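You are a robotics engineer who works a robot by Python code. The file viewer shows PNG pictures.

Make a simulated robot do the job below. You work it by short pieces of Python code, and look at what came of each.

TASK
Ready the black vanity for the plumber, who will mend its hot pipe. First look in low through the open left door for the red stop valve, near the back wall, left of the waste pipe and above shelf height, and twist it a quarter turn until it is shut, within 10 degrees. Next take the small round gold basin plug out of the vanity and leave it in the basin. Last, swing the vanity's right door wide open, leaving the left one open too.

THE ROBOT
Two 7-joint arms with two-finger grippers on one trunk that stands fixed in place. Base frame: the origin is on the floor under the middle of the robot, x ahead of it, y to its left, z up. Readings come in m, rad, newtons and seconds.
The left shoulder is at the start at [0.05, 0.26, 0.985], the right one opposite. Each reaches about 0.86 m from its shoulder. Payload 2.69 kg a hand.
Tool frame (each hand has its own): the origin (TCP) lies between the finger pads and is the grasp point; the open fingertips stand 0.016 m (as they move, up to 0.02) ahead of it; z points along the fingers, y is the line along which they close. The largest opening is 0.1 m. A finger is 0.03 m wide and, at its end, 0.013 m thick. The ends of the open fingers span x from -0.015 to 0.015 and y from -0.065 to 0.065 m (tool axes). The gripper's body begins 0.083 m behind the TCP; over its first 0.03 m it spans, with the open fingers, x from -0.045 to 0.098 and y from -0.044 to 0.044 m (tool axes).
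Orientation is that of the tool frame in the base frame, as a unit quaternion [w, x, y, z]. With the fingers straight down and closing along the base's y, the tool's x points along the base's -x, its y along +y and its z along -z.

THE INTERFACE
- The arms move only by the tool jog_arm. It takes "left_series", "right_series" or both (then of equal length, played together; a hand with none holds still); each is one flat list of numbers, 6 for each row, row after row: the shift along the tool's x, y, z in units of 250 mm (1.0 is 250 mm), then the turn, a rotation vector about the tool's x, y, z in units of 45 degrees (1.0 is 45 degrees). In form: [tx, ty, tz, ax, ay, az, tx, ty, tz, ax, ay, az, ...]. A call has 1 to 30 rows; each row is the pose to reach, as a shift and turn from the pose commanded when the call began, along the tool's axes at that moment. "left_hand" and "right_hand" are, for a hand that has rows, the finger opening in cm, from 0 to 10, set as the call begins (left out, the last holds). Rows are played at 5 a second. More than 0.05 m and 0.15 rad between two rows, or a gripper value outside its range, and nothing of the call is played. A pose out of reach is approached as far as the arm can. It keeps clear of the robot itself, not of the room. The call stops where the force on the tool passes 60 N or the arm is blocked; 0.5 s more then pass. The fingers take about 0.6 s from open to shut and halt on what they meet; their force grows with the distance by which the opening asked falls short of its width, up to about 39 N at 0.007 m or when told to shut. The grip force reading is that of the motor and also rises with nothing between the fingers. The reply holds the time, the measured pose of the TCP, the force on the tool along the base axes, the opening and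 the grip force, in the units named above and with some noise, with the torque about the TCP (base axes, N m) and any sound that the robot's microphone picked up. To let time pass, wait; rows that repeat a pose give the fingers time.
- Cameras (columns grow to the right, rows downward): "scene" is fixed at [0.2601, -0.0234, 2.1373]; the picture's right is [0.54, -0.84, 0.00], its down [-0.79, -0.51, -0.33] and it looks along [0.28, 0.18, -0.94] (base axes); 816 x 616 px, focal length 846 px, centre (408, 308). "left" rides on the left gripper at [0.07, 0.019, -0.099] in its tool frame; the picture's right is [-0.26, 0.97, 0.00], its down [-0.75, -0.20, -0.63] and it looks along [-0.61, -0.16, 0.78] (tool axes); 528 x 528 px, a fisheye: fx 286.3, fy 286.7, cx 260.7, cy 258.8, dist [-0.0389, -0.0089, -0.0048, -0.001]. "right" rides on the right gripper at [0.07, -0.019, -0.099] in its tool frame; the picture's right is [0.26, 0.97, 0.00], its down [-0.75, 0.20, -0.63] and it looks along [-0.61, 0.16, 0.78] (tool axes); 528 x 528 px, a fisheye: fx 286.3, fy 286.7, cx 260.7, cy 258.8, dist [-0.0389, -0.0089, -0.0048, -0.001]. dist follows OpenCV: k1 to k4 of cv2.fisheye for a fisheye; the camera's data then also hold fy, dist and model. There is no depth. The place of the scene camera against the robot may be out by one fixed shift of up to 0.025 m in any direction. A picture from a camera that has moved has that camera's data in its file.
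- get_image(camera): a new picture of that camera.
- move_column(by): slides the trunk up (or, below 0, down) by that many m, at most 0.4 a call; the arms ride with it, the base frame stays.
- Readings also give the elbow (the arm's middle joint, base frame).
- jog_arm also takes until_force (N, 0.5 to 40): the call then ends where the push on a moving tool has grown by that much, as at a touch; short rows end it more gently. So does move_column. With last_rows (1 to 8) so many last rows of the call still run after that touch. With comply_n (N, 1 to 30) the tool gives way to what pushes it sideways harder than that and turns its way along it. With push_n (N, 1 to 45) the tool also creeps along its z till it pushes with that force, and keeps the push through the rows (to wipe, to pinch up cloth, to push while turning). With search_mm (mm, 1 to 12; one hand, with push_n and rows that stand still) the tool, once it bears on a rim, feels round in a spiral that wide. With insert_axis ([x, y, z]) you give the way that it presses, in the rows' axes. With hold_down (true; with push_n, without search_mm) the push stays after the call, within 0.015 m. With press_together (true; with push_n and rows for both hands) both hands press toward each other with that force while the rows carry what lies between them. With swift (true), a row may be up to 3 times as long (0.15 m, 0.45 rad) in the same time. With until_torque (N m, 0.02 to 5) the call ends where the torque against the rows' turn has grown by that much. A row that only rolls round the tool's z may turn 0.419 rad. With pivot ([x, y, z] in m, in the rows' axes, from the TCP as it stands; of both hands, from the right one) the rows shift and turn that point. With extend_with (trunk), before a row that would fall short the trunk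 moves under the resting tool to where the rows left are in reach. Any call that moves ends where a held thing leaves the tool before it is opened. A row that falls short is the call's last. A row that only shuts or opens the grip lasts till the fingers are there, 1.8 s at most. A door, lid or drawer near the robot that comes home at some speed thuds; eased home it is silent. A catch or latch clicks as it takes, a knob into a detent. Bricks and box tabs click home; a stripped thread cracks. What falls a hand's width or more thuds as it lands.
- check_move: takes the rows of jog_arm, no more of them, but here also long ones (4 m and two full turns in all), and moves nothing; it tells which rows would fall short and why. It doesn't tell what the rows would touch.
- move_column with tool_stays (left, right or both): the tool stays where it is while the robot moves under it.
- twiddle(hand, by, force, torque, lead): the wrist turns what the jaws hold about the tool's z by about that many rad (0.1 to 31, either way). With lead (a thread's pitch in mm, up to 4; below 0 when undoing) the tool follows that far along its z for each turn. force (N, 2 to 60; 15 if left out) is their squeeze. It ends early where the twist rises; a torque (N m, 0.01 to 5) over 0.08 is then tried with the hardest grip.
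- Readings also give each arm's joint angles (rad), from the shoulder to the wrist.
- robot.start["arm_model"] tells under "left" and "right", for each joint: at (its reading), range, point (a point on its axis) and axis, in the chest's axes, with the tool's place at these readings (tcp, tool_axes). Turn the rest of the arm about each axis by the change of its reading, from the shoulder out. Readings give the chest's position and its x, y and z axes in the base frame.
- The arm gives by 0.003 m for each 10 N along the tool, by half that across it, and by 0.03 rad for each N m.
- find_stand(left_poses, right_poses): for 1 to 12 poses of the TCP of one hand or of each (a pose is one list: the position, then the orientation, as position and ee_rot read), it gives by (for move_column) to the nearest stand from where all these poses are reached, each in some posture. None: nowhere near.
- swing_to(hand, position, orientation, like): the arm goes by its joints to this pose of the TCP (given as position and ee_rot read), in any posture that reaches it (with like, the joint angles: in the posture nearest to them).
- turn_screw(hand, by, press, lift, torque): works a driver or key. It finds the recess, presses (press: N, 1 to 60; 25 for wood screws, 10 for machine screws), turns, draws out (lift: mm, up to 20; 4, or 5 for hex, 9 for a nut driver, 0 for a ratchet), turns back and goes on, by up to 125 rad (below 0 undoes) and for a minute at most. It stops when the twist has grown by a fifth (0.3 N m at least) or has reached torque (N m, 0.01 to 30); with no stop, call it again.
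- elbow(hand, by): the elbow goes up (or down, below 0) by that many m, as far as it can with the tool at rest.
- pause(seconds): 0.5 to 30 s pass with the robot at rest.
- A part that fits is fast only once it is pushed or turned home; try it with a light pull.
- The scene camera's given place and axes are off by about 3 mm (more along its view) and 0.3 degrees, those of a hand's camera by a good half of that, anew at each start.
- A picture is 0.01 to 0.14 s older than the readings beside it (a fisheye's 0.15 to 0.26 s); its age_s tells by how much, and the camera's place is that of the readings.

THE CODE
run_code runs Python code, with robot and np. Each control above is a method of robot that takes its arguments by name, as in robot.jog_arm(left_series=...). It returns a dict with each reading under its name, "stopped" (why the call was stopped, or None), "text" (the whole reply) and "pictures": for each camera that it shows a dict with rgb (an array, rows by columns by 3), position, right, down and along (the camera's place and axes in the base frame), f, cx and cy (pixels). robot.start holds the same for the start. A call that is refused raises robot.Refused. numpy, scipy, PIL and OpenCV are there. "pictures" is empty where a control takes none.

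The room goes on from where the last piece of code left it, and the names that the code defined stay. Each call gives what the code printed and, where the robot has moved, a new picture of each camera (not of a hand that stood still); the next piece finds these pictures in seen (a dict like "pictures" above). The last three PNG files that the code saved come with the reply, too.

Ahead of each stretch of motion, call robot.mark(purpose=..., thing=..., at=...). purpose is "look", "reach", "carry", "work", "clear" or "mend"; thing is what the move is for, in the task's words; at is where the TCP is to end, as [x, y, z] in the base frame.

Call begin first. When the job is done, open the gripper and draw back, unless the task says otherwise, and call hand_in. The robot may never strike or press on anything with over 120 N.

Request:
begin()

```text
The code runs in /workdir/runs/start0.
time_s: 0.0
left_position: [0.5214, 0.2609, 1.0785]
left_ee_rot: [0.0, 0.001, 1.0, 0.0]
left_wrist_force: [0.6, 0.3, -0.5]
left_wrist_torque: [0.02, -0.01, -0.03]
left_finger_gap: 0.1003
left_grip_force: 0.0
left_joint angles: [2.154, 0.593, -1.602, 1.208, -1.201, 2.011, -2.452]
left_elbow: [0.2844, 0.428, 1.1413]
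right_position: [0.4449, 0.0063, 1.0785]
right_ee_rot: [0.0, 0.001, 1.0, 0.0]
right_wrist_force: [0.0, 0.3, 0.2]
right_wrist_torque: [-0.02, -0.01, 0.01]
right_finger_gap: 0.0999
right_grip_force: 0.1
right_joint angles: [2.077, 0.072, -1.342, 1.182, -1.169, 1.979, -1.888]
right_elbow: [0.336, -0.264, 1.1477]
trunk travel left (down, up): [-0.043, 0.28]
chest position: [0.0002, -0.0004, 0.9855]
chest axes: [[1.0, 0.0, 0.0], [0.0, 1.0, 0.0], [0.0, 0.0, 1.0]]
at 0 s; pictures: scene, right, left
```

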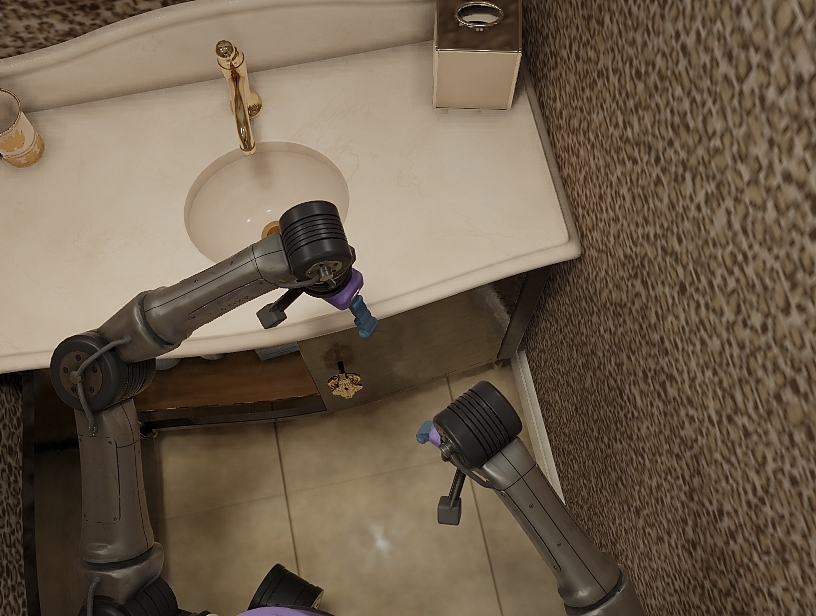

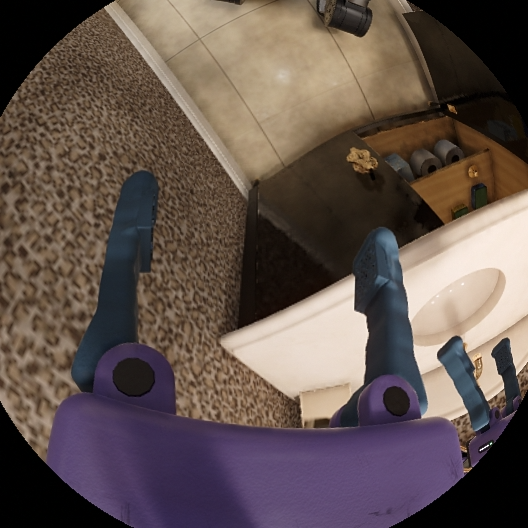

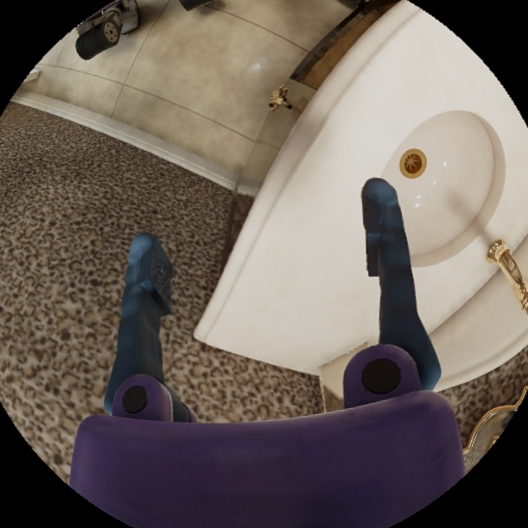

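```python
import json, cv2
from PIL import Image
print(robot.start.keys())
for k,v in robot.start.items():
    if k not in ('pictures','text'): print(k, v)
for c,p in robot.start['pictures'].items():
    print(c, {k:(v if k!='rgb' else v.shape) for k,v in p.items()})
P0=robot.start['pictures']
Image.fromarray(P0['scene']['rgb']).resize((1632,1232),Image.LANCZOS).save('s0.png')
Image.fromarray(P0['right']['rgb'][60:300,300:528]).resize((228*5,240*5),Image.LANCZOS).save('r0.png')
Image.fromarray(P0['left']['rgb']).resize((528*2,528*2),Image.LANCZOS).save('l0.png')
```

```text
dict_keys(['stopped', 'text', 'time_s', 'left_position', 'left_ee_rot', 'left_wrist_force', 'left_wrist_torque', 'left_finger_gap', 'left_grip_force', 'left_joint angles', 'left_elbow', 'right_position', 'right_ee_rot', 'right_wrist_force', 'right_wrist_torque', 'right_finger_gap', 'right_grip_force', 'right_joint angles', 'right_elbow', 'trunk travel left (down, up)', 'chest position', 'chest axes', 'pictures', 'arm_model'])
stopped None
time_s 0.0
left_position [0.5214, 0.2609, 1.0785]
left_ee_rot [0.0, 0.001, 1.0, 0.0]
left_wrist_force [0.6, 0.3, -0.5]
left_wrist_torque [0.02, -0.01, -0.03]
left_finger_gap 0.1003
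left_grip_force 0.0
left_joint angles [2.154, 0.593, -1.602, 1.208, -1.201, 2.011, -2.452]
left_elbow [0.2844, 0.428, 1.1413]
right_position [0.4449, 0.0063, 1.0785]
right_ee_rot [0.0, 0.001, 1.0, 0.0]
right_wrist_force [0.0, 0.3, 0.2]
right_wrist_torque [-0.02, -0.01, 0.01]
right_finger_gap 0.0999
right_grip_force 0.1
right_joint angles [2.077, 0.072, -1.342, 1.182, -1.169, 1.979, -1.888]
right_elbow [0.336, -0.264, 1.1477]
trunk travel left (down, up) [-0.043, 0.28]
chest position [0.0002, -0.0004, 0.9855]
chest axes [[1.0, 0.0, 0.0], [0.0, 1.0, 0.0], [0.0, 0.0, 1.0]]
arm_model {'left': {'at': [2.15409, 0.59394, -1.60221, 1.20847, -1.20114, 2.00992, -2.45131], 'range': [[-1.15192, 2.96706], [-0.40143, 2.56563], [-2.56563, 2.56563], [0.03491, 2.51327], [-2.86234, 2.86234], [-2.00713, 2.00713], [-3.00197, 3.00197]], 'point': [[0.05, 0.1914, 0.0], [0.05, 0.26, 0.0], [0.1185, 0.3154, 0.0452], [0.288, 0.4281, 0.1563], [0.3689, 0.3854, 0.2063], [0.5208, 0.26, 0.2989], [0.5208, 0.26, 0.2439]], 'axis': [[0.0, -1.0, 0.0], [-0.5507, 0.0, 0.8347], [-0.6918, -0.5596, -0.4564], [0.5358, 0.0261, -0.844], [-0.6979, 0.5763, -0.4253], [0.6367, 0.7711, -0.0001], [0.0, 0.0001, 1.0]], 'slides': [False, False, False, False, False, False, False], 'tcp': [0.5208, 0.26, 0.0939], 'tool_axes': [[-1.0, 0.0, 0.0], [0.0, 1.0, -0.0001], [0.0, -0.0001, -1.0]]}, 'right': {'at': [2.07659, 0.07173, -1.34251, 1.18106, -1.16955, 1.9799, -1.88792], 'range': [[-1.15192, 2.96706], [-0.40143, 2.56563], [-2.56563, 2.56563], [0.03491, 2.51327], [-2.86234, 2.86234], [-2.00713, 2.00713], [-3.00197, 3.00197]], 'point': [[0.05, -0.1914, 0.0], [0.05, -0.26, 0.0], [0.1364, -0.2671, 0.0478], [0.337, -0.2642, 0.1641], [0.3828, -0.1837, 0.212], [0.4452, 0.0059, 0.2987], [0.4452, 0.0059, 0.2437]], 'axis': [[0.0, -1.0, 0.0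], [0.4845, 0.0, -0.8748], [0.8725, -0.0717, 0.4832], [-0.4861, -0.2258, 0.8442], [0.2866, 0.8714, 0.3981], [-0.9499, 0.3127, -0.0006], [0.0007, 0.0001, -1.0]], 'slides': [False, False, False, False, False, False, False], 'tcp': [0.4453, 0.0059, 0.0937], 'tool_axes': [[-1.0, 0.001, -0.0007], [0.001, 1.0, 0.0001], [0.0007, 0.0001, -1.0]]}}
scene {'position': array([ 0.2601, -0.0234,  2.1373]), 'right': array([ 0.5438, -0.8392,  0.    ]), 'down': array([-0.7929, -0.5137, -0.3278]), 'along': array([ 0.2751,  0.1783, -0.9447]), 'f': 846.2, 'cx': 408.0, 'cy': 308.0, 'age_s': 0.108, 'rgb': (616, 816, 3)}
right {'position': array([ 0.3757, -0.0128,  1.1778]), 'right': array([-2.563e-01,  9.666e-01,  3.000e-04]), 'down': array([0.7505, 0.1988, 0.6301]), 'along': array([ 0.6091,  0.1617, -0.7764]), 'f': 286.3, 'cx': 260.7, 'cy': 258.8, 'fy': 286.7, 'dist': array([-0.0389, -0.0089, -0.0048, -0.001 ]), 'model': 'fisheye', 'age_s': 0.194, 'rgb': (528, 528, 3)}
left {'position': array([0.4511, 0.2787, 1.1774]), 'right': array([2.589e-01, 9.659e-01, 7.000e-04]), 'down': array([ 0.75  , -0.2015,  0.6299]), 'along': array([ 0.6086, -0.1626, -0.7767]), 'f': 286.3, 'cx': 260.7, 'cy': 258.8, 'fy': 286.7, 'dist': array([-0.0389, -0.0089, -0.0048, -0.001 ]), 'model': 'fisheye', 'age_s': 0.189, 'rgb': (528, 528, 3)}
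at 0 s; pictures: s0.png, r0.png, l0.png
```

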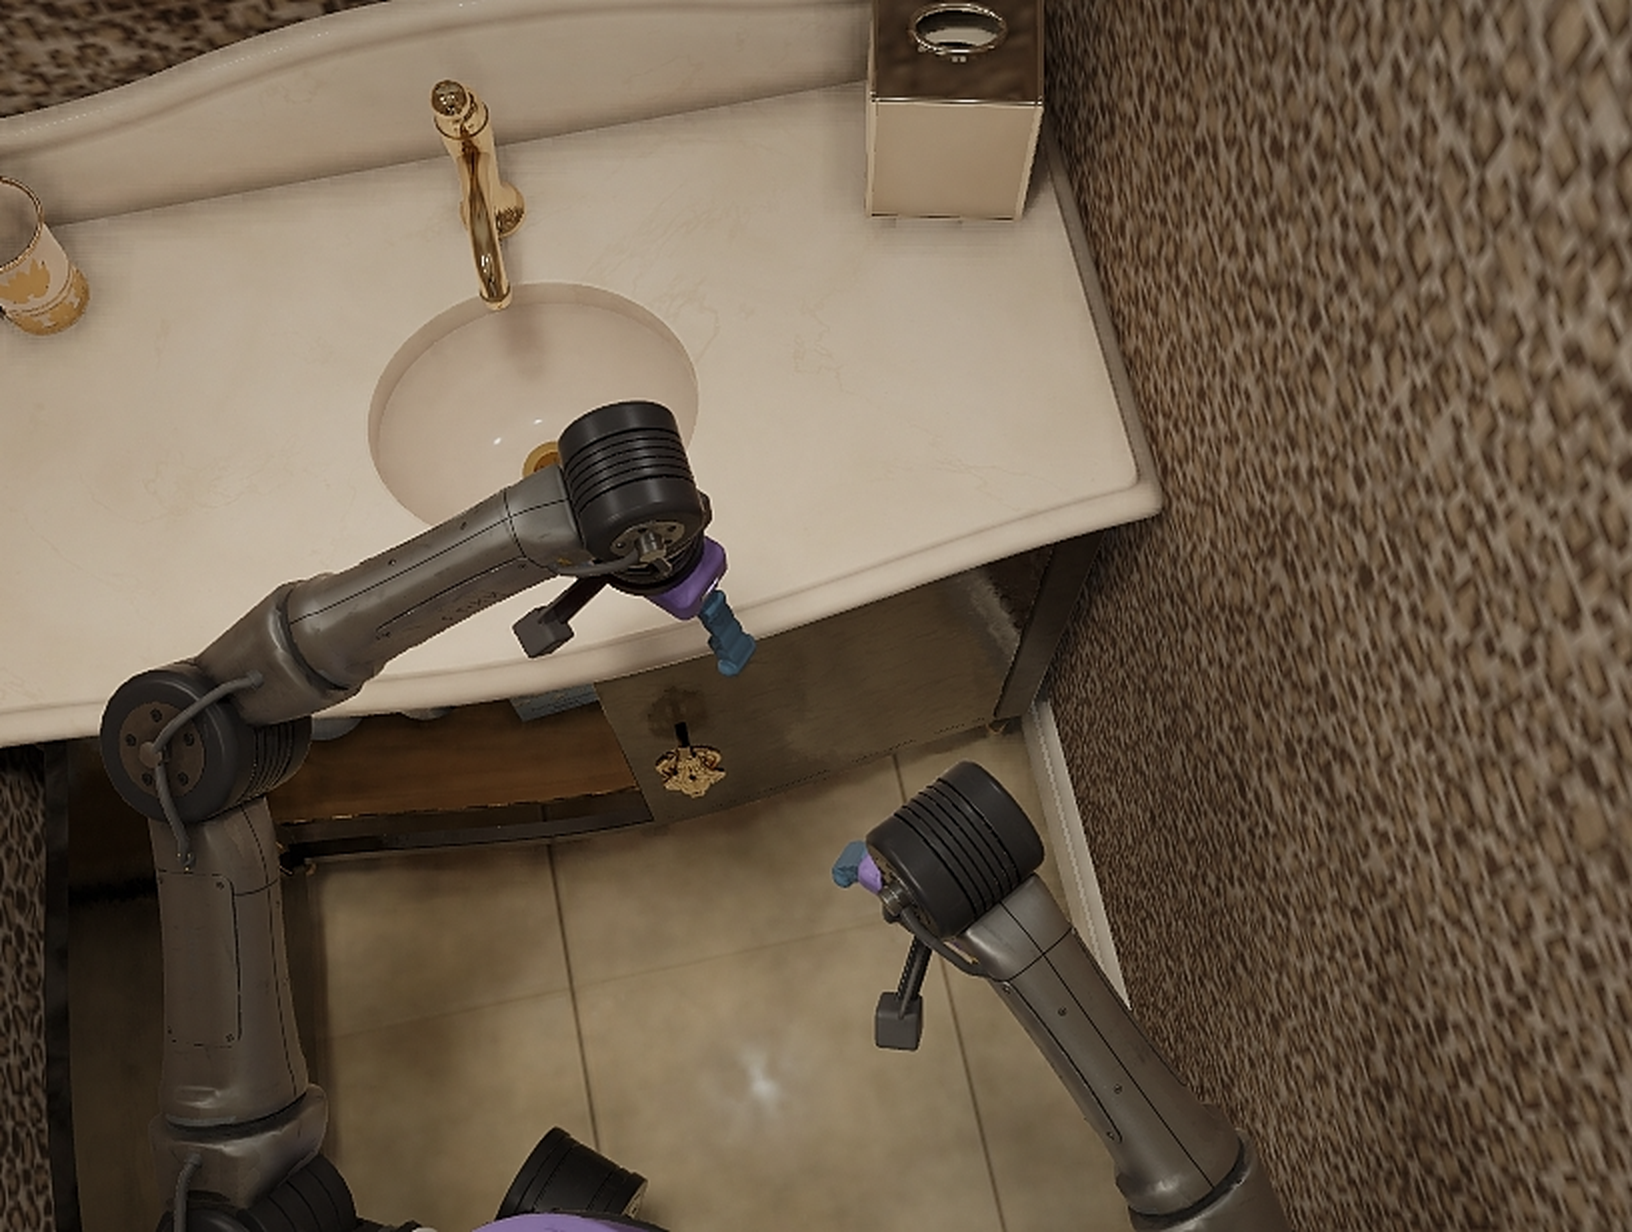

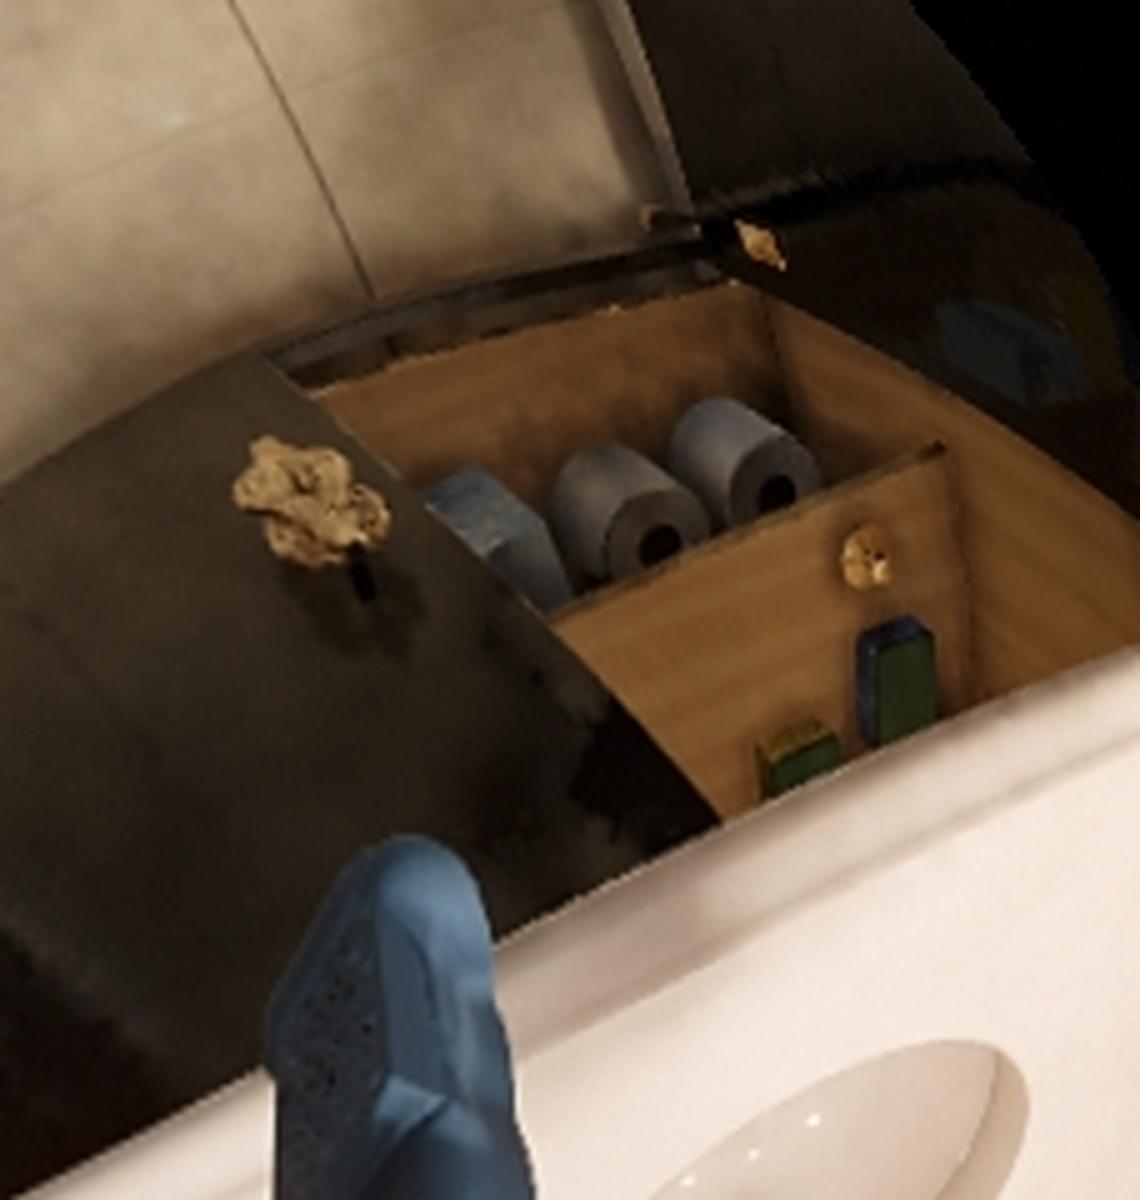

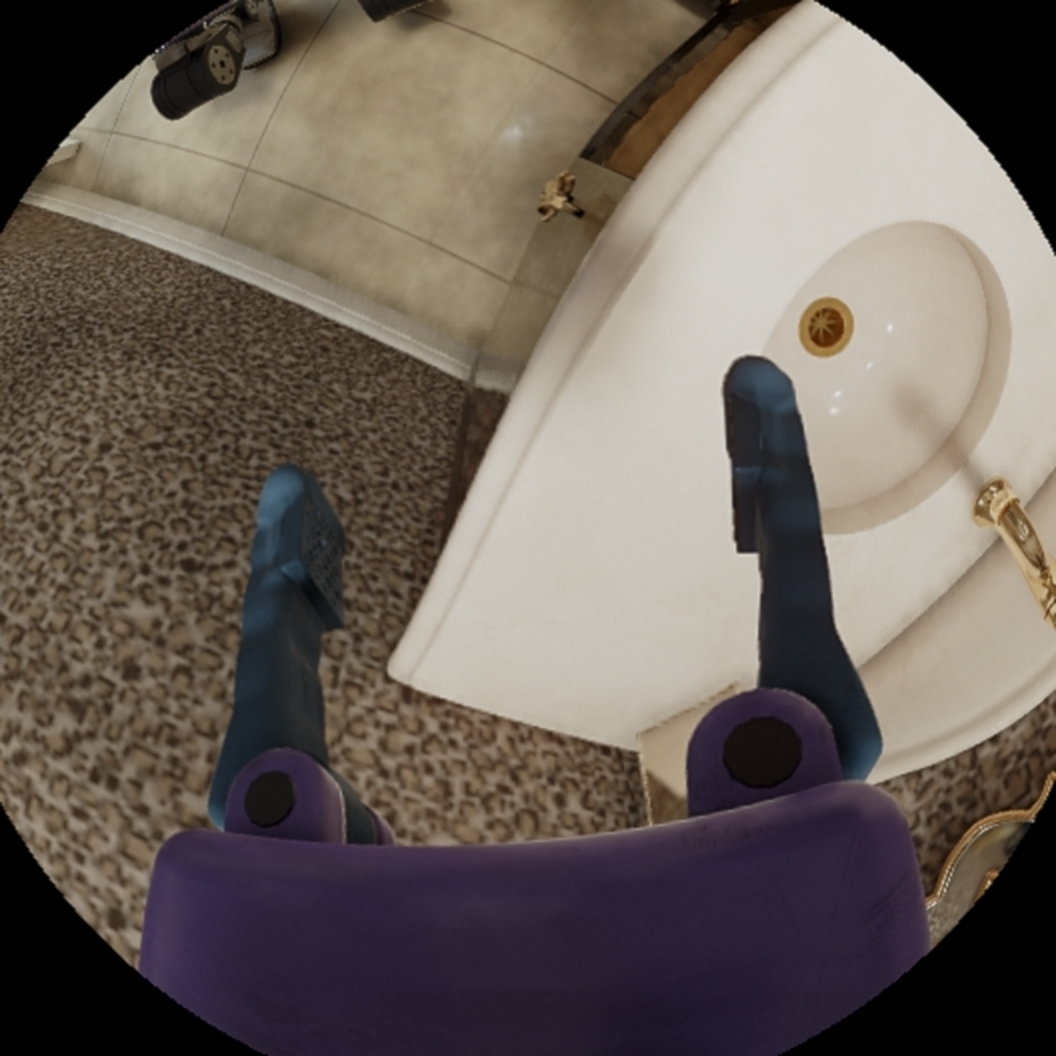

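```python
from scipy.spatial.transform import Rotation as R, Slerp
np.set_printoptions(precision=4,suppress=True)
def ray(p,u,v):
    if p.get('model')=='fisheye':
        xd=(u-p['cx'])/p['f']; yd=(v-p['cy'])/p['fy']
        td=np.hypot(xd,yd); k=p['dist']; t=td
        for _ in range(30):
            f=t*(1+k[0]*t**2+k[1]*t**4+k[2]*t**6+k[3]*t**8)-td
            df=1+3*k[0]*t**2+5*k[1]*t**4+7*k[2]*t**6+9*k[3]*t**8
            t-=f/df
        s=np.sin(t)/td if td>1e-9 else 1
        d=np.array([xd*s,yd*s,np.cos(t)])
    else:
        d=np.array([(u-p['cx'])/p['f'],(v-p['cy'])/p['f'],1.]); d/=np.linalg.norm(d)
    w=d[0]*np.array(p['right'])+d[1]*np.array(p['down'])+d[2]*np.array(p['along'])
    return np.array(p['position'],float), w/np.linalg.norm(w)
def proj(p,X):
    X=np.atleast_2d(X)-np.array(p['position'])
    c=np.stack([X@np.array(p['right']),X@np.array(p['down']),X@np.array(p['along'])],-1)
    if p.get('model')=='fisheye':
        r=np.hypot(c[:,0],c[:,1]); t=np.arctan2(r,c[:,2]); k=p['dist']
        td=t*(1+k[0]*t**2+k[1]*t**4+k[2]*t**6+k[3]*t**8)
        r=np.maximum(r,1e-9)
        o=np.stack([p['cx']+p['f']*td*c[:,0]/r,p['cy']+p['fy']*td*c[:,1]/r],-1)
        o[t>1.35]=-1e4
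        return o
    return np.stack([p['cx']+p['f']*c[:,0]/c[:,2],p['cy']+p['f']*c[:,1]/c[:,2]],-1)
def tri(*obs):
    A=np.zeros((3,3));b=np.zeros(3);rs=[]
    for p,u,v in obs:
        o,d=ray(p,u,v); M=np.eye(3)-np.outer(d,d); A+=M;b+=M@o; rs.append((o,d))
    X=np.linalg.solve(A,b)
    return X,[round(float(np.linalg.norm(np.cross(X-o,d))),4) for o,d in rs]
def onz(p,u,v,z):
    o,d=ray(p,u,v); return o+d*(z-o[2])/d[2]
def crop(p,x0,y0,x1,y1,s,name,gain=1,gamma=1,grid=10):
    im=p['rgb'][y0:y1,x0:x1].astype(float)/255
    im=(np.clip(im*gain,0,1)**gamma*255).astype(np.uint8)
    im=cv2.resize(im,None,fx=s,fy=s,interpolation=cv2.INTER_CUBIC)
    im=np.ascontiguousarray(im)
    if grid:
        for x in range((x0//grid+1)*grid,x1,grid):
            X=int((x-x0+.5)*s); cv2.line(im,(X,0),(X,8),(0,255,0),1)
            if x%(2*grid)==0: cv2.putText(im,str(x),(X-12,20),0,0.4,(0,255,0),1)
            for y in range((y0//grid+1)*grid,y1,grid):
                cv2.circle(im,(X,int((y-y0+.5)*s)),1,(0,255,0),-1)
        for y in range((y0//grid+1)*grid,y1,grid):
            Y=int((y-y0+.5)*s); cv2.line(im,(0,Y),(8,Y),(0,255,0),1)
            if y%(2*grid)==0: cv2.putText(im,str(y),(10,Y+4),0,0.4,(0,255,0),1)
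    Image.fromarray(im).save(name)
S,Rr,L=P0['scene'],P0['right'],P0['left']
print('corner',tri((S,579,249),(Rr,221,341),(L,195,335)))
print('knob',tri((S,345,385),(Rr,362,160),(L,279,98)))
print('drain',tri((S,275,232),(L,413,163)))
print('faucet',tri((S,248,150),(L,497,252)))
print('door bottom left',tri((S,327,410),(Rr,352,131),(L,290,78)))
crop(S,280,300,560,440,5,'a.png',gain=1.6,gamma=.8)
crop(Rr,200,110,420,370,5,'b.png',gain=1.6,gamma=.7)
crop(L,180,0,400,240,5,'c.png',gain=1.2,gamma=.8)
```

```text
corner (array([0.8717, 0.0339, 0.8452]), [0.0071, 0.0026, 0.0056])
knob (array([0.5334, 0.3027, 0.4871]), [0.0029, 0.0056, 0.0045])
drain (array([0.6783, 0.5386, 0.6805]), [0.0059, 0.0059])
faucet (array([0.6928, 0.5505, 0.9557]), [0.0066, 0.0066])
door bottom left (array([0.5103, 0.3672, 0.1674]), [0.0057, 0.0073, 0.0033])
at 0 s; pictures: a.png, b.png, c.png
```

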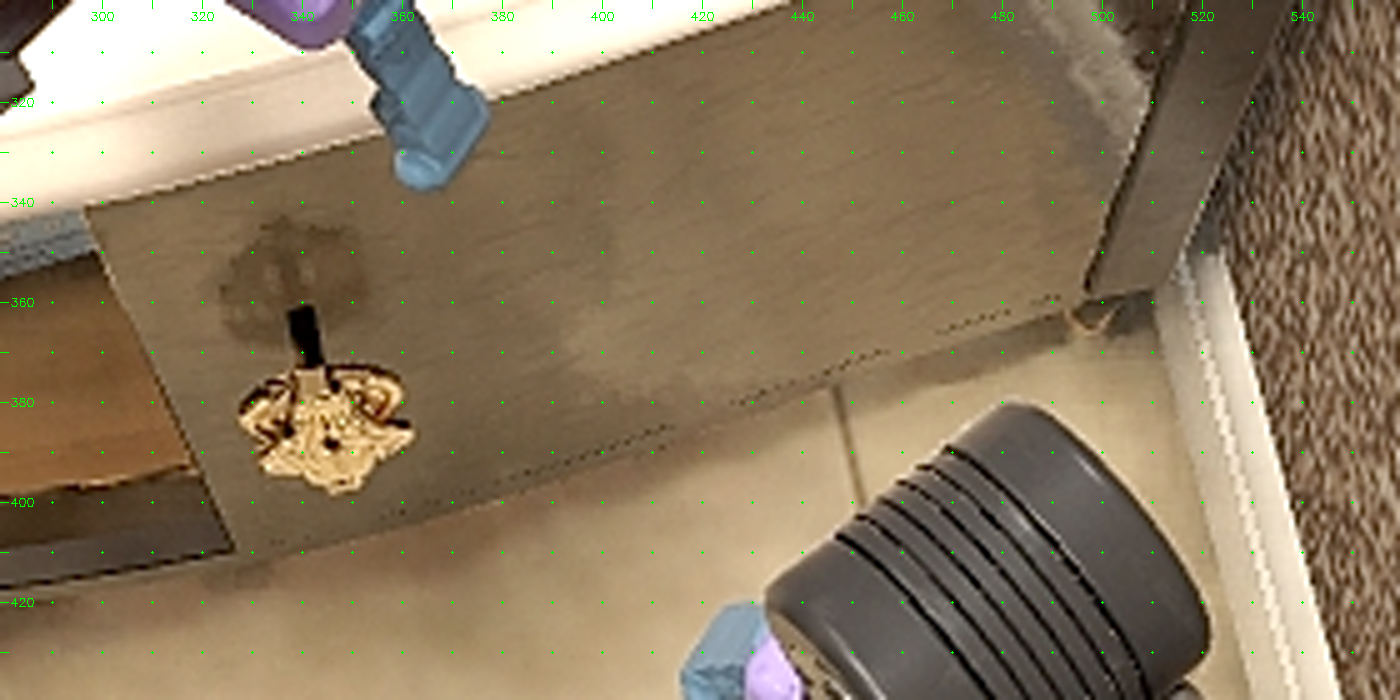

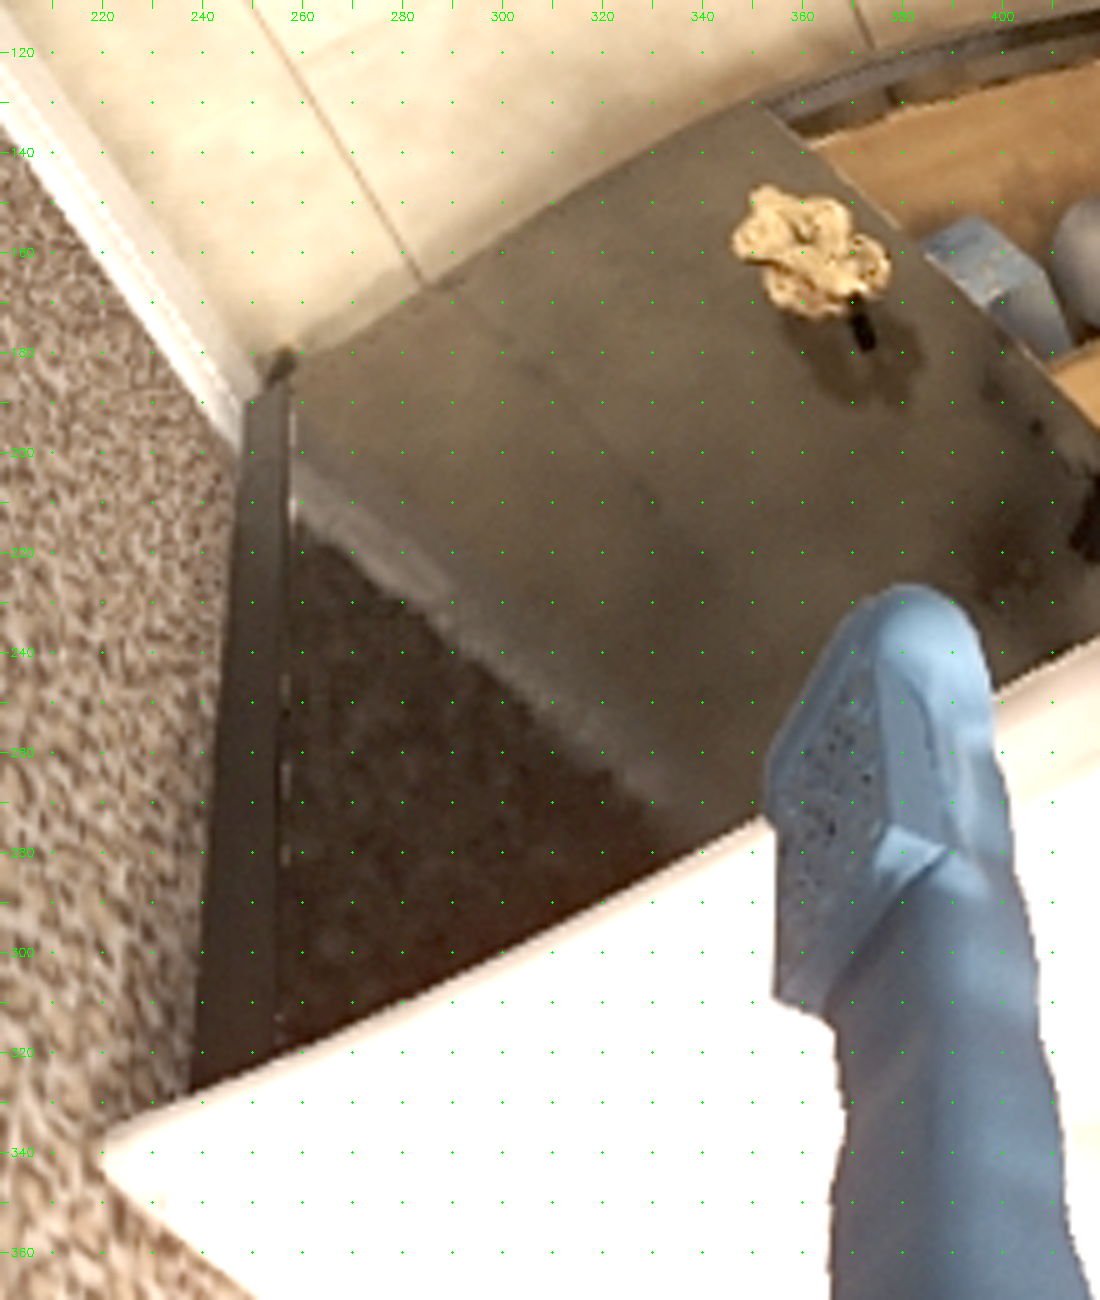

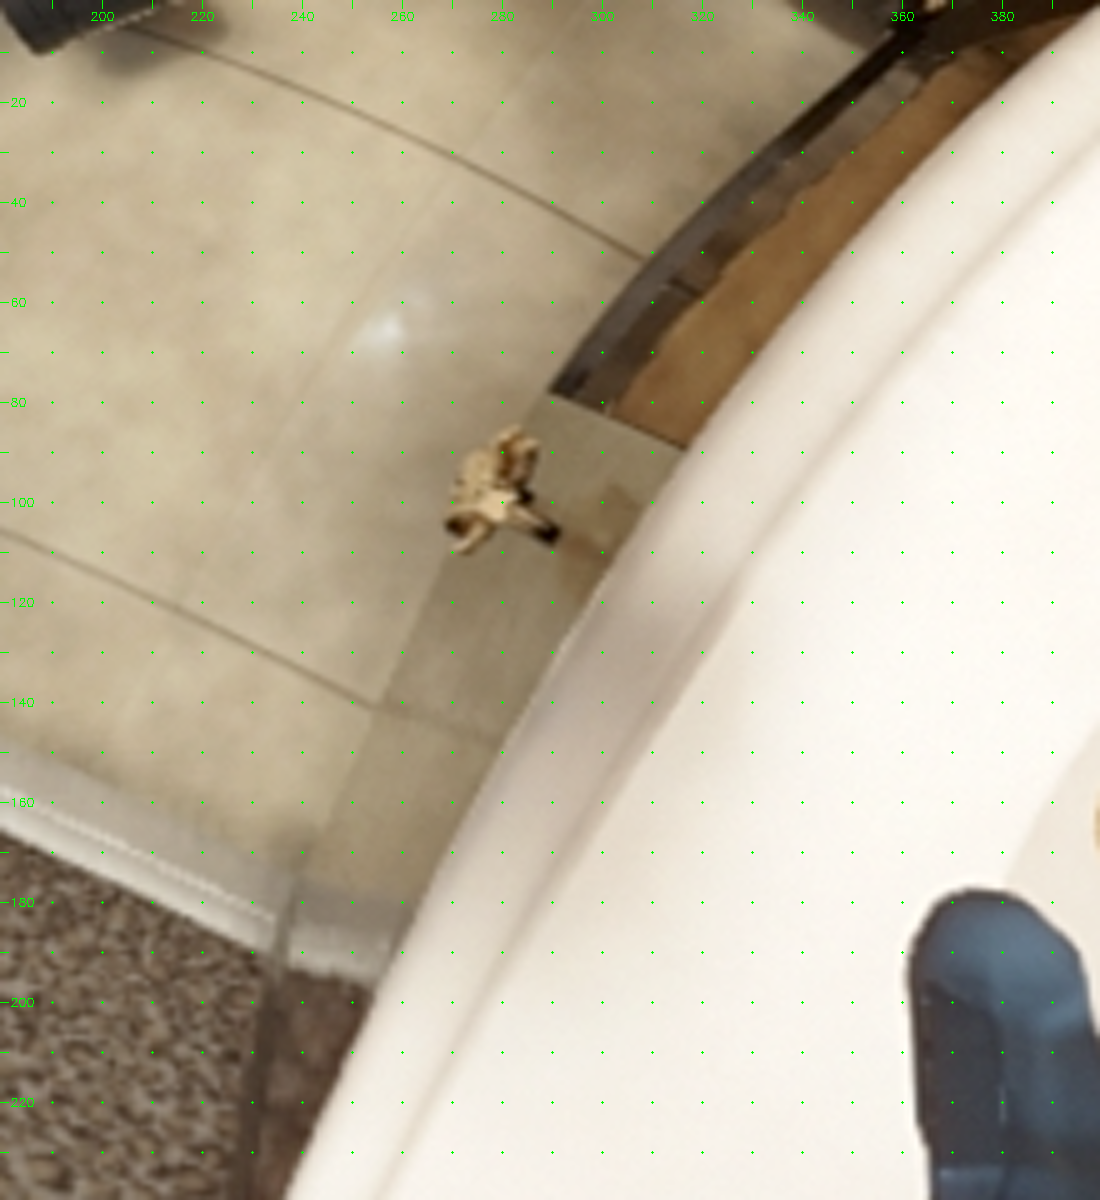

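```python
a=onz(S,274.5,421,0); b=onz(S,297,572,0); print(a,b,np.degrees(np.arctan2(*(a-b)[[1,0]])))
a=onz(S,447,377,0); b=onz(S,502,614,0); print(a,b,np.degrees(np.arctan2(*(a-b)[[1,0]])))
a=onz(S,28,112,0.86); b=onz(S,432,41,0.86); print('back edge',a,b,np.degrees(np.arctan2(*(a-b)[[1,0]])))
crop(S,0,320,240,616,4,'a.png',gain=2.5,gamma=.7)
crop(Rr,380,0,528,240,5,'b.png',gain=2,gamma=.6)
crop(S,480,200,680,616,3,'c.png',gain=1.5,gamma=.8)
```

```text
[0.4405 0.5001 0.    ] [0.1711 0.2381 0.    ] 44.19457937862799
[0.7783 0.1916 0.    ] [ 0.3582 -0.2258  0.    ] 44.81738987162531
back edge [0.5755 0.9677 0.86  ] [1.0811 0.4573 0.86  ] 134.72016706435664
at 0 s; pictures: a.png, b.png, c.png
```

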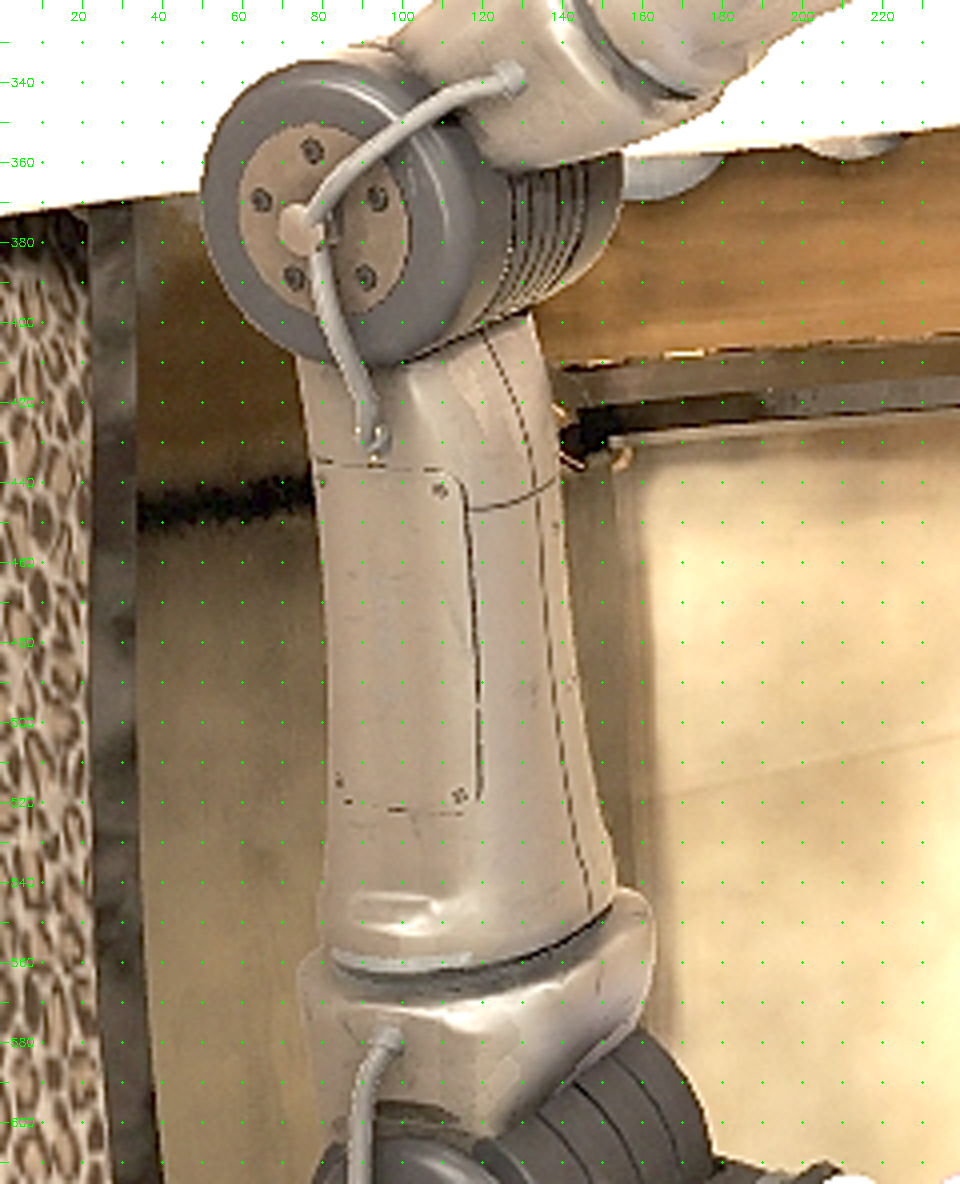

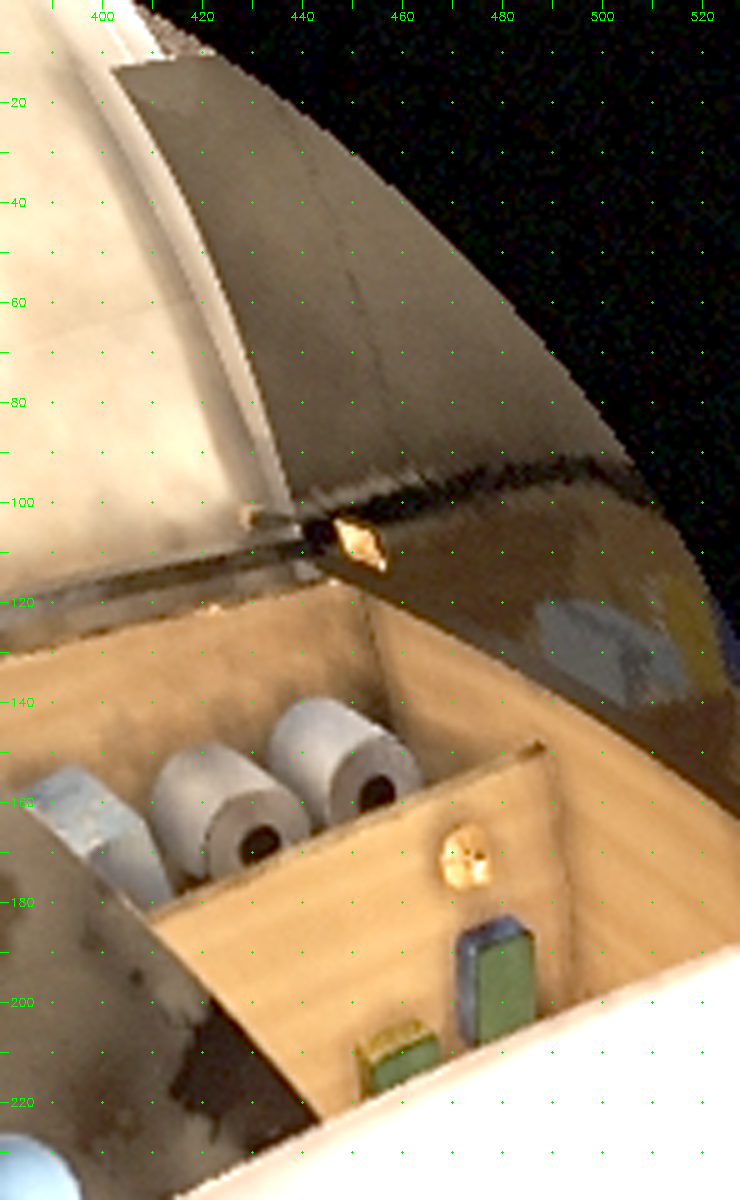

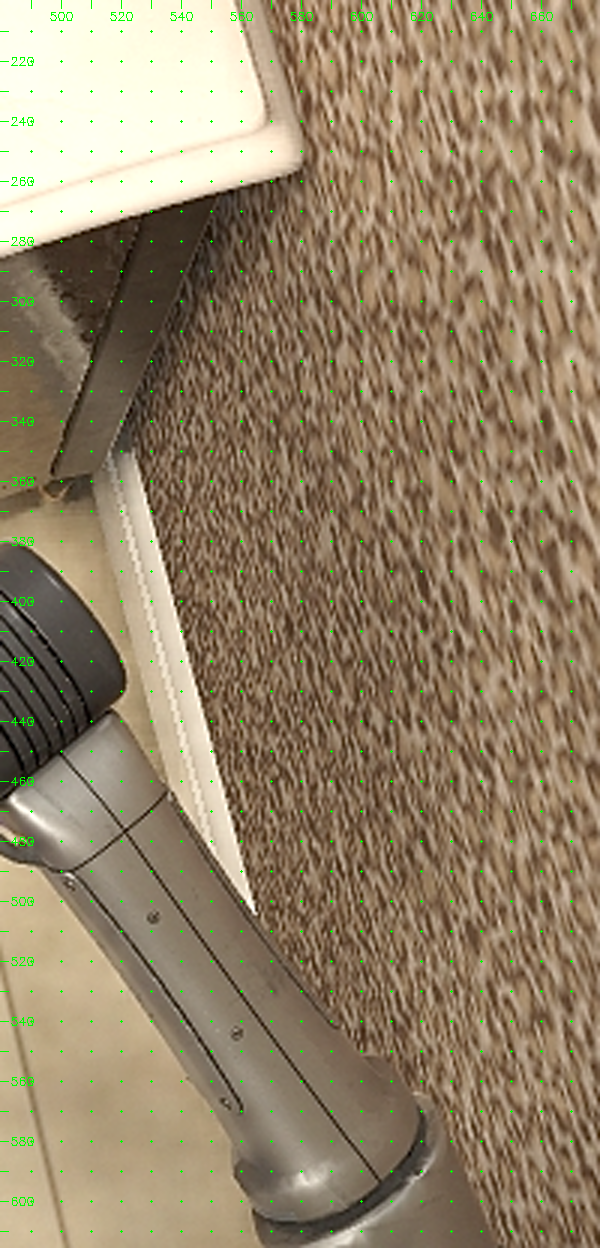

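```python
TH=np.radians(44.8)
ED=np.array([np.cos(TH),np.sin(TH),0]); EL=np.array([-np.sin(TH),np.cos(TH),0]); EZ=np.array([0,0,1.])
VM=np.stack([ED,EL,EZ],1)
toV=lambda X: np.asarray(X)@VM
toB=lambda V: np.asarray(V,float)@VM.T
def onV(p,u,v,ax,val):
    o,d=ray(p,u,v); o=toV(o); d=toV(d); return o+d*(val-o[ax])/d[ax]
def triV(*o):
    X,e=tri(*o); return toV(X),e
print('foot L',triV((S,155,434),(Rr,429,103)))
print('foot R',triV((S,497,365),(Rr,256,181)))
print('hinge L',triV((S,139,427),(Rr,451,108)))
print('door R bottom right',triV((S,496.5,358),(Rr,258,186),(L,237,180)))
print('door R bottom left',triV((S,326.5,410),(Rr,351.5,130.5),(L,289.5,78)))
print('stem foot',triV((S,339.5,362),(Rr,373,178.5),(L,290,107)))
print('knob',triV((S,345,385),(Rr,362,160),(L,279,98)))
print('floor edge at door',onV(S,317,393,2,0.19),onV(Rr,362,139,2,0.19))
for z in (0.17,0.19,0.21):
    print(z,'cab floor front edge',onV(S,170,408,2,z),onV(Rr,422,121,2,z),'left wall',onV(Rr,452,119,2,z),onV(Rr,459,143,2,z))
for z in (0.78,0.8):
    print('left door top',onV(S,34,372,2,z),onV(S,34,500,2,z),onV(S,40,614,2,z),onV(S,22,372,2,z))
print('left door bottom',onV(Rr,402,13,2,.165),onV(Rr,425,55,2,.165),onV(Rr,438,100,2,.165))
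for l in (0.33,0.35,0.37):
    print(l,'shelf corner',onV(Rr,488,150,1,l),onV(Rr,494,199,1,l))
print('counter front', [onV(S,u,v,2,0.835) for u,v in [(0,373),(155,358),(240,352),(297,340),(380,319),(480,285),(579,257)]])
print('right wall',onV(S,524,351,2,0.1),onV(S,565,503,2,0.1))

AM=robot.start['arm_model']
def fk(side,q,chest=np.array([0,0,0.985])):
    m=AM[side]; Rm=np.eye(3); t=np.zeros(3); pts=[];axs=[]
    for i in range(7):
        p=np.array(m['point'][i]); a=np.array(m['axis'][i]); a=a/np.linalg.norm(a)
        pts.append(Rm@p+t+chest); axs.append(Rm@a)
        Ri=R.from_rotvec(a*(q[i]-m['at'][i])).as_matrix()
        t=t+Rm@(p-Ri@p); Rm=Rm@Ri
    return Rm@np.array(m['tcp'])+t+chest, Rm@np.array(m['tool_axes']).T, np.array(pts), np.array(axs)
p,Rm,pts,axs=fk('left',AM['left']['at']); print(toV(pts),np.linalg.norm(np.diff(pts,axis=0),axis=1))
```

```text
foot L (array([0.6834, 0.345 , 0.0169]), [0.007, 0.007])
foot R (array([ 0.6944, -0.5492, -0.0105]), [0.0002, 0.0002])
hinge L (array([0.6487, 0.3201, 0.2474]), [0.0084, 0.0084])
door R bottom right (array([ 0.6508, -0.5161,  0.1993]), [0.0091, 0.0152, 0.0094])
door R bottom left (array([ 0.6205, -0.099 ,  0.1635]), [0.007, 0.0078, 0.0043])
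stem foot (array([ 0.6178, -0.1619,  0.5559]), [0.0064, 0.0049, 0.0048])
knob (array([ 0.5918, -0.1611,  0.4871]), [0.0029, 0.0056, 0.0045])
floor edge at door [ 0.6662 -0.0855  0.19  ] [ 0.6511 -0.0753  0.19  ]
0.17 cab floor front edge [0.7069 0.262  0.17  ] [0.6831 0.204  0.17  ] left wall [0.7206 0.3608 0.17  ] [0.8385 0.3684 0.17  ]
0.19 cab floor front edge [0.7014 0.2573 0.19  ] [0.6747 0.1945 0.19  ] left wall [0.7115 0.3482 0.19  ] [0.827  0.3557 0.19  ]
0.21 cab floor front edge [0.696  0.2526 0.21  ] [0.6662 0.185  0.21  ] left wall [0.7023 0.3356 0.21  ] [0.8154 0.343  0.21  ]
left door top [0.6465 0.332  0.78  ] [0.4369 0.3452 0.78  ] [0.2649 0.3471 0.78  ] [0.6506 0.3514 0.78  ]
left door top [0.6394 0.3241 0.8   ] [0.433  0.3372 0.8   ] [0.2635 0.3391 0.8   ] [0.6435 0.3433 0.8   ]
left door bottom [0.2325 0.3324 0.165 ] [0.427  0.3388 0.165 ] [0.6233 0.3183 0.165 ]
0.33 shelf corner [0.7489 0.33   0.4423] [0.9528 0.33   0.454 ]
0.35 shelf corner [0.7651 0.35   0.418 ] [0.9758 0.35   0.43  ]
0.37 shelf corner [0.7814 0.37   0.3936] [0.9988 0.37   0.406 ]
counter front [array([0.6365, 0.3633, 0.835 ]), array([0.6107, 0.1199, 0.835 ]), array([ 0.5927, -0.0143,  0.835 ]), array([ 0.5937, -0.1068,  0.835 ]), array([ 0.6012, -0.2444,  0.835 ]), array([ 0.6252, -0.4168,  0.835 ]), array([ 0.6398, -0.5896,  0.835 ])]
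right wall [ 0.6887 -0.606   0.1   ] [ 0.3072 -0.6075  0.1   ]
[[ 0.1703  0.1006  0.985 ]
 [ 0.2187  0.1493  0.985 ]
 [ 0.3063  0.1403  1.0302]
 [ 0.506   0.1008  1.1413]
 [ 0.5333  0.0135  1.1913]
 [ 0.5527 -0.1825  1.2839]
 [ 0.5527 -0.1825  1.2289]] [0.0686 0.099  0.2319 0.1043 0.2177 0.055 ]
at 0 s; pictures: none, as the robot has not moved
```

```python
from scipy.optimize import least_squares, minimize
def oriV(yaw,pitch,roll):
    # tool z: yaw (deg, left +) from depth axis, pitch down; roll 0 = tool x (camera) on top
    y,p=np.radians([yaw,pitch])
    z=np.array([np.cos(p)*np.cos(y),np.cos(p)*np.sin(y),-np.sin(p)])
    x=np.array([np.sin(p)*np.cos(y),np.sin(p)*np.sin(y),np.cos(p)])
    M=np.stack([x,np.cross(z,x),z],1)@R.from_rotvec([0,0,np.radians(roll)]).as_matrix()
    return VM@M
def quat(M):
    q=R.from_matrix(M).as_quat(); return [float(q[3]),float(q[0]),float(q[1]),float(q[2])]
def qmat(q): return R.from_quat([q[1],q[2],q[3],q[0]]).as_matrix()
def ik(side,P,M,q0,chest=np.array([0,0,0.985]),elb=None,w=0.01):
    rg=np.array(AM[side]['range'])
    def f(q):
        p,Rm,pts,_=fk(side,q,chest)
        r=[(p-P)*10,R.from_matrix(Rm@M.T).as_rotvec()*3]
        r.append((pts[3]-elb)*0.1 if elb is not None else (q-q0)*w)
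        return np.concatenate(r)
    s=least_squares(f,np.clip(q0,rg[:,0]+.011,rg[:,1]-.011),bounds=(rg[:,0]+.01,rg[:,1]-.01))
    return s.x,np.linalg.norm(s.fun[:3])/10,np.linalg.norm(s.fun[3:6])/3
def sdbox(P,lo,hi):
    lo=np.array(lo);hi=np.array(hi); d=np.maximum(lo-P,P-hi)
    return np.linalg.norm(np.maximum(d,0),axis=1)+np.minimum(d.max(1),0)
def bow(l): return np.interp(np.abs(l+0.10),[0,.1,.22,.32,.5],[0,.003,.018,.032,.047])
def envd(P):
    Q=P.copy(); Q[:,0]-=bow(P[:,1])
    D={'counter':sdbox(Q,[.59,-.6,.82],[1.15,.4,.865]),
       'rail':sdbox(Q,[.625,-.6,RAILZ],[.67,.4,.83]),
       'ldoor':sdbox(P,[.22,.325,.16],[.68,.37,.81]),
       'lwall':0.405-P[:,1],'rwall':P[:,1]+.607,
       'shelf':sdbox(P,[.755,-.56,.40],[1.12,.36,SHZ]),
       'lside':sdbox(P,[.66,.345,.16],[1.12,.4,.82]),
       'basin':(np.linalg.norm((P-[.84,-.10,.84])/[.14,.16,.18],axis=1)-1)*.15+np.where(P[:,2]>.84,1,0)}
    if RDOOR:
        D['rdoor']=sdbox(Q,[.615,-.55,.16],[.645,-.098,.82])
        D['knob']=sdbox(P,[.575,-.2,.46],[.62,-.125,.57])
    return D
RAILZ=.78; SHZ=.43; RDOOR=True
def spheres(side,q,chest=np.array([0,0,0.985]),gap=.1):
    p,Rm,pts,axs=fk(side,q,chest); C=[];r=[];n=[]
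    def add(c,rr,nn): C.append(c);r.append(rr);n.append(nn)
    for t in np.linspace(.2,.85,7): add(pts[1]+(pts[3]-pts[1])*t,.045,'upper')
    for t in (-.035,0,.035): add(pts[3]+axs[3]*t,.055,'elbow')
    for t in np.linspace(.15,.85,8): add(pts[3]+(pts[5]-pts[3])*t,.042 if t<.4 else .035,'fore')
    for t in (-.02,.02): add(pts[5]+axs[5]*t,.045,'wrist')
    sg=1 if side=='left' else -1
    for c,rr,nn in [((0,0,-.15),.045,'body'),((0,.02,-.10),.035,'body'),((0,-.02,-.10),.035,'body'),((.075,.019*sg,-.105),.027,'cam'),((.05,.012*sg,-.13),.02,'cam')]:
        add(p+Rm@np.array(c),rr,nn)
    for s in(-1,1):
        for z in (0.003,-.03,-.06): add(p+Rm@np.array([0,s*(gap/2+.005),z]),.016,'finger')
    return toV(np.array(C)),np.array(r),n
def clear(side,q,chest=np.array([0,0,0.985]),gap=.1):
    C,r,n=spheres(side,q,chest,gap); best=(9,'','')
    for k,d in envd(C).items():
        i=np.argmin(d-r)
        if d[i]-r[i]<best[0]: best=(round(float(d[i]-r[i]),3),n[i],k)
    return best
q0=np.array(robot.start['left_joint angles'])
print('plug',onV(Rr,473,171,2,.43))
rng=np.random.default_rng(0)
for roll in (0,90,180,-90):
    P=toB([.58,.10,.62]);M=oriV(0,15,roll); sols=[]
    for k in range(12):
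        rg=np.array(AM['left']['range'])
        q,e1,e2=ik('left',P,M,rng.uniform(rg[:,0],rg[:,1]),elb=toB([.1,.15,.68]))
        if e1<.002 and e2<.01 and not any(np.abs(q-s).max()<.1 for s in sols):
            sols.append(q); print(roll,q,toV(fk('left',q)[2][3]),clear('left',q))
r=robot.check_move(left_series=[0.5,0,0.5,0,0,0, 0.8,0.2,1.5,0,-1,0]); print(r)
```

```text
plug [0.8117 0.2459 0.43  ]
0 [-0.422  -0.3431  0.5162  2.1095  2.513   0.317   0.5863] [0.0669 0.1566 0.6913] (0.118, 'cam', 'counter')
0 [-0.422  -0.3432  0.5162  2.1098 -0.6286 -0.3174 -2.5553] [0.0669 0.1566 0.6913] (0.118, 'cam', 'counter')
90 [ 2.7684  2.0693  2.5556  2.1097 -0.7534 -1.5099 -2.7083] [0.3869 0.3833 0.823 ] (-0.052, 'fore', 'ldoor')
90 [-0.6037  0.6944 -0.1583  2.1097 -0.9174 -1.1998 -2.992 ] [0.2744 0.3882 0.7633] (-0.062, 'fore', 'ldoor')
90 [-0.422  -0.3431  0.5162  2.1096  2.513   0.3171 -0.9845] [0.0669 0.1566 0.6913] (0.1, 'finger', 'rail')
180 [ 2.7684  2.0694  2.5556  2.1097 -0.7535 -1.5099  2.004 ] [0.3869 0.3833 0.8229] (-0.052, 'fore', 'ldoor')
180 [ 2.7684  2.0695  2.5556  2.1093  2.3882  1.5095 -1.1376] [0.3869 0.3833 0.8229] (-0.052, 'fore', 'ldoor')
180 [-0.422  -0.3431  0.5161  2.1095  2.5127  0.3171 -2.555 ] [0.0669 0.1566 0.6913] (0.133, 'finger', 'rdoor')
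180 [-0.422  -0.3431  0.5161  2.1098 -0.6289 -0.3174  0.5866] [0.0669 0.1566 0.6913] (0.133, 'finger', 'rdoor')
-90 [ 2.7683  2.0694  2.5556  2.1096 -0.7535 -1.5099  0.4333] [0.3869 0.3833 0.8229] (-0.052, 'fore', 'ldoor')
-90 [-0.422  -0.3431  0.5162  2.1098 -0.6289 -0.3174 -0.9842] [0.0669 0.1566 0.6913] (0.1, 'finger', 'rail')
-90 [-0.422  -0.3431  0.5162  2.1095  2.5128  0.317   2.1573] [0.0669 0.1566 0.6913] (0.1, 'finger', 'rail')
-90 [-0.6036  0.6943 -0.1582  2.1093  2.2242  1.1993 -2.992 ] [0.2743 0.3882 0.7633] (-0.062, 'fore', 'ldoor')
{'stopped': None, 'text': 'left hand would fall short: row 2 (row 2: joint 4 at its end (1 is at the shoulder); short by 0.139 m and 0.401 rad; the last pose is in reach with the trunk moved by 0.1 m; with extend_with the robot looks for a place from which the rows are in reach)', 'left hand would fall short': 'row 2 (row 2: joint 4 at its end (1 is at the shoulder); short by 0.139 m and 0.401 rad; the last pose is in reach with the trunk moved by 0.1 m; with extend_with the robot looks for a place from which the rows are in reach)', 'pictures': {}}
at 0 s; pictures: scene
```

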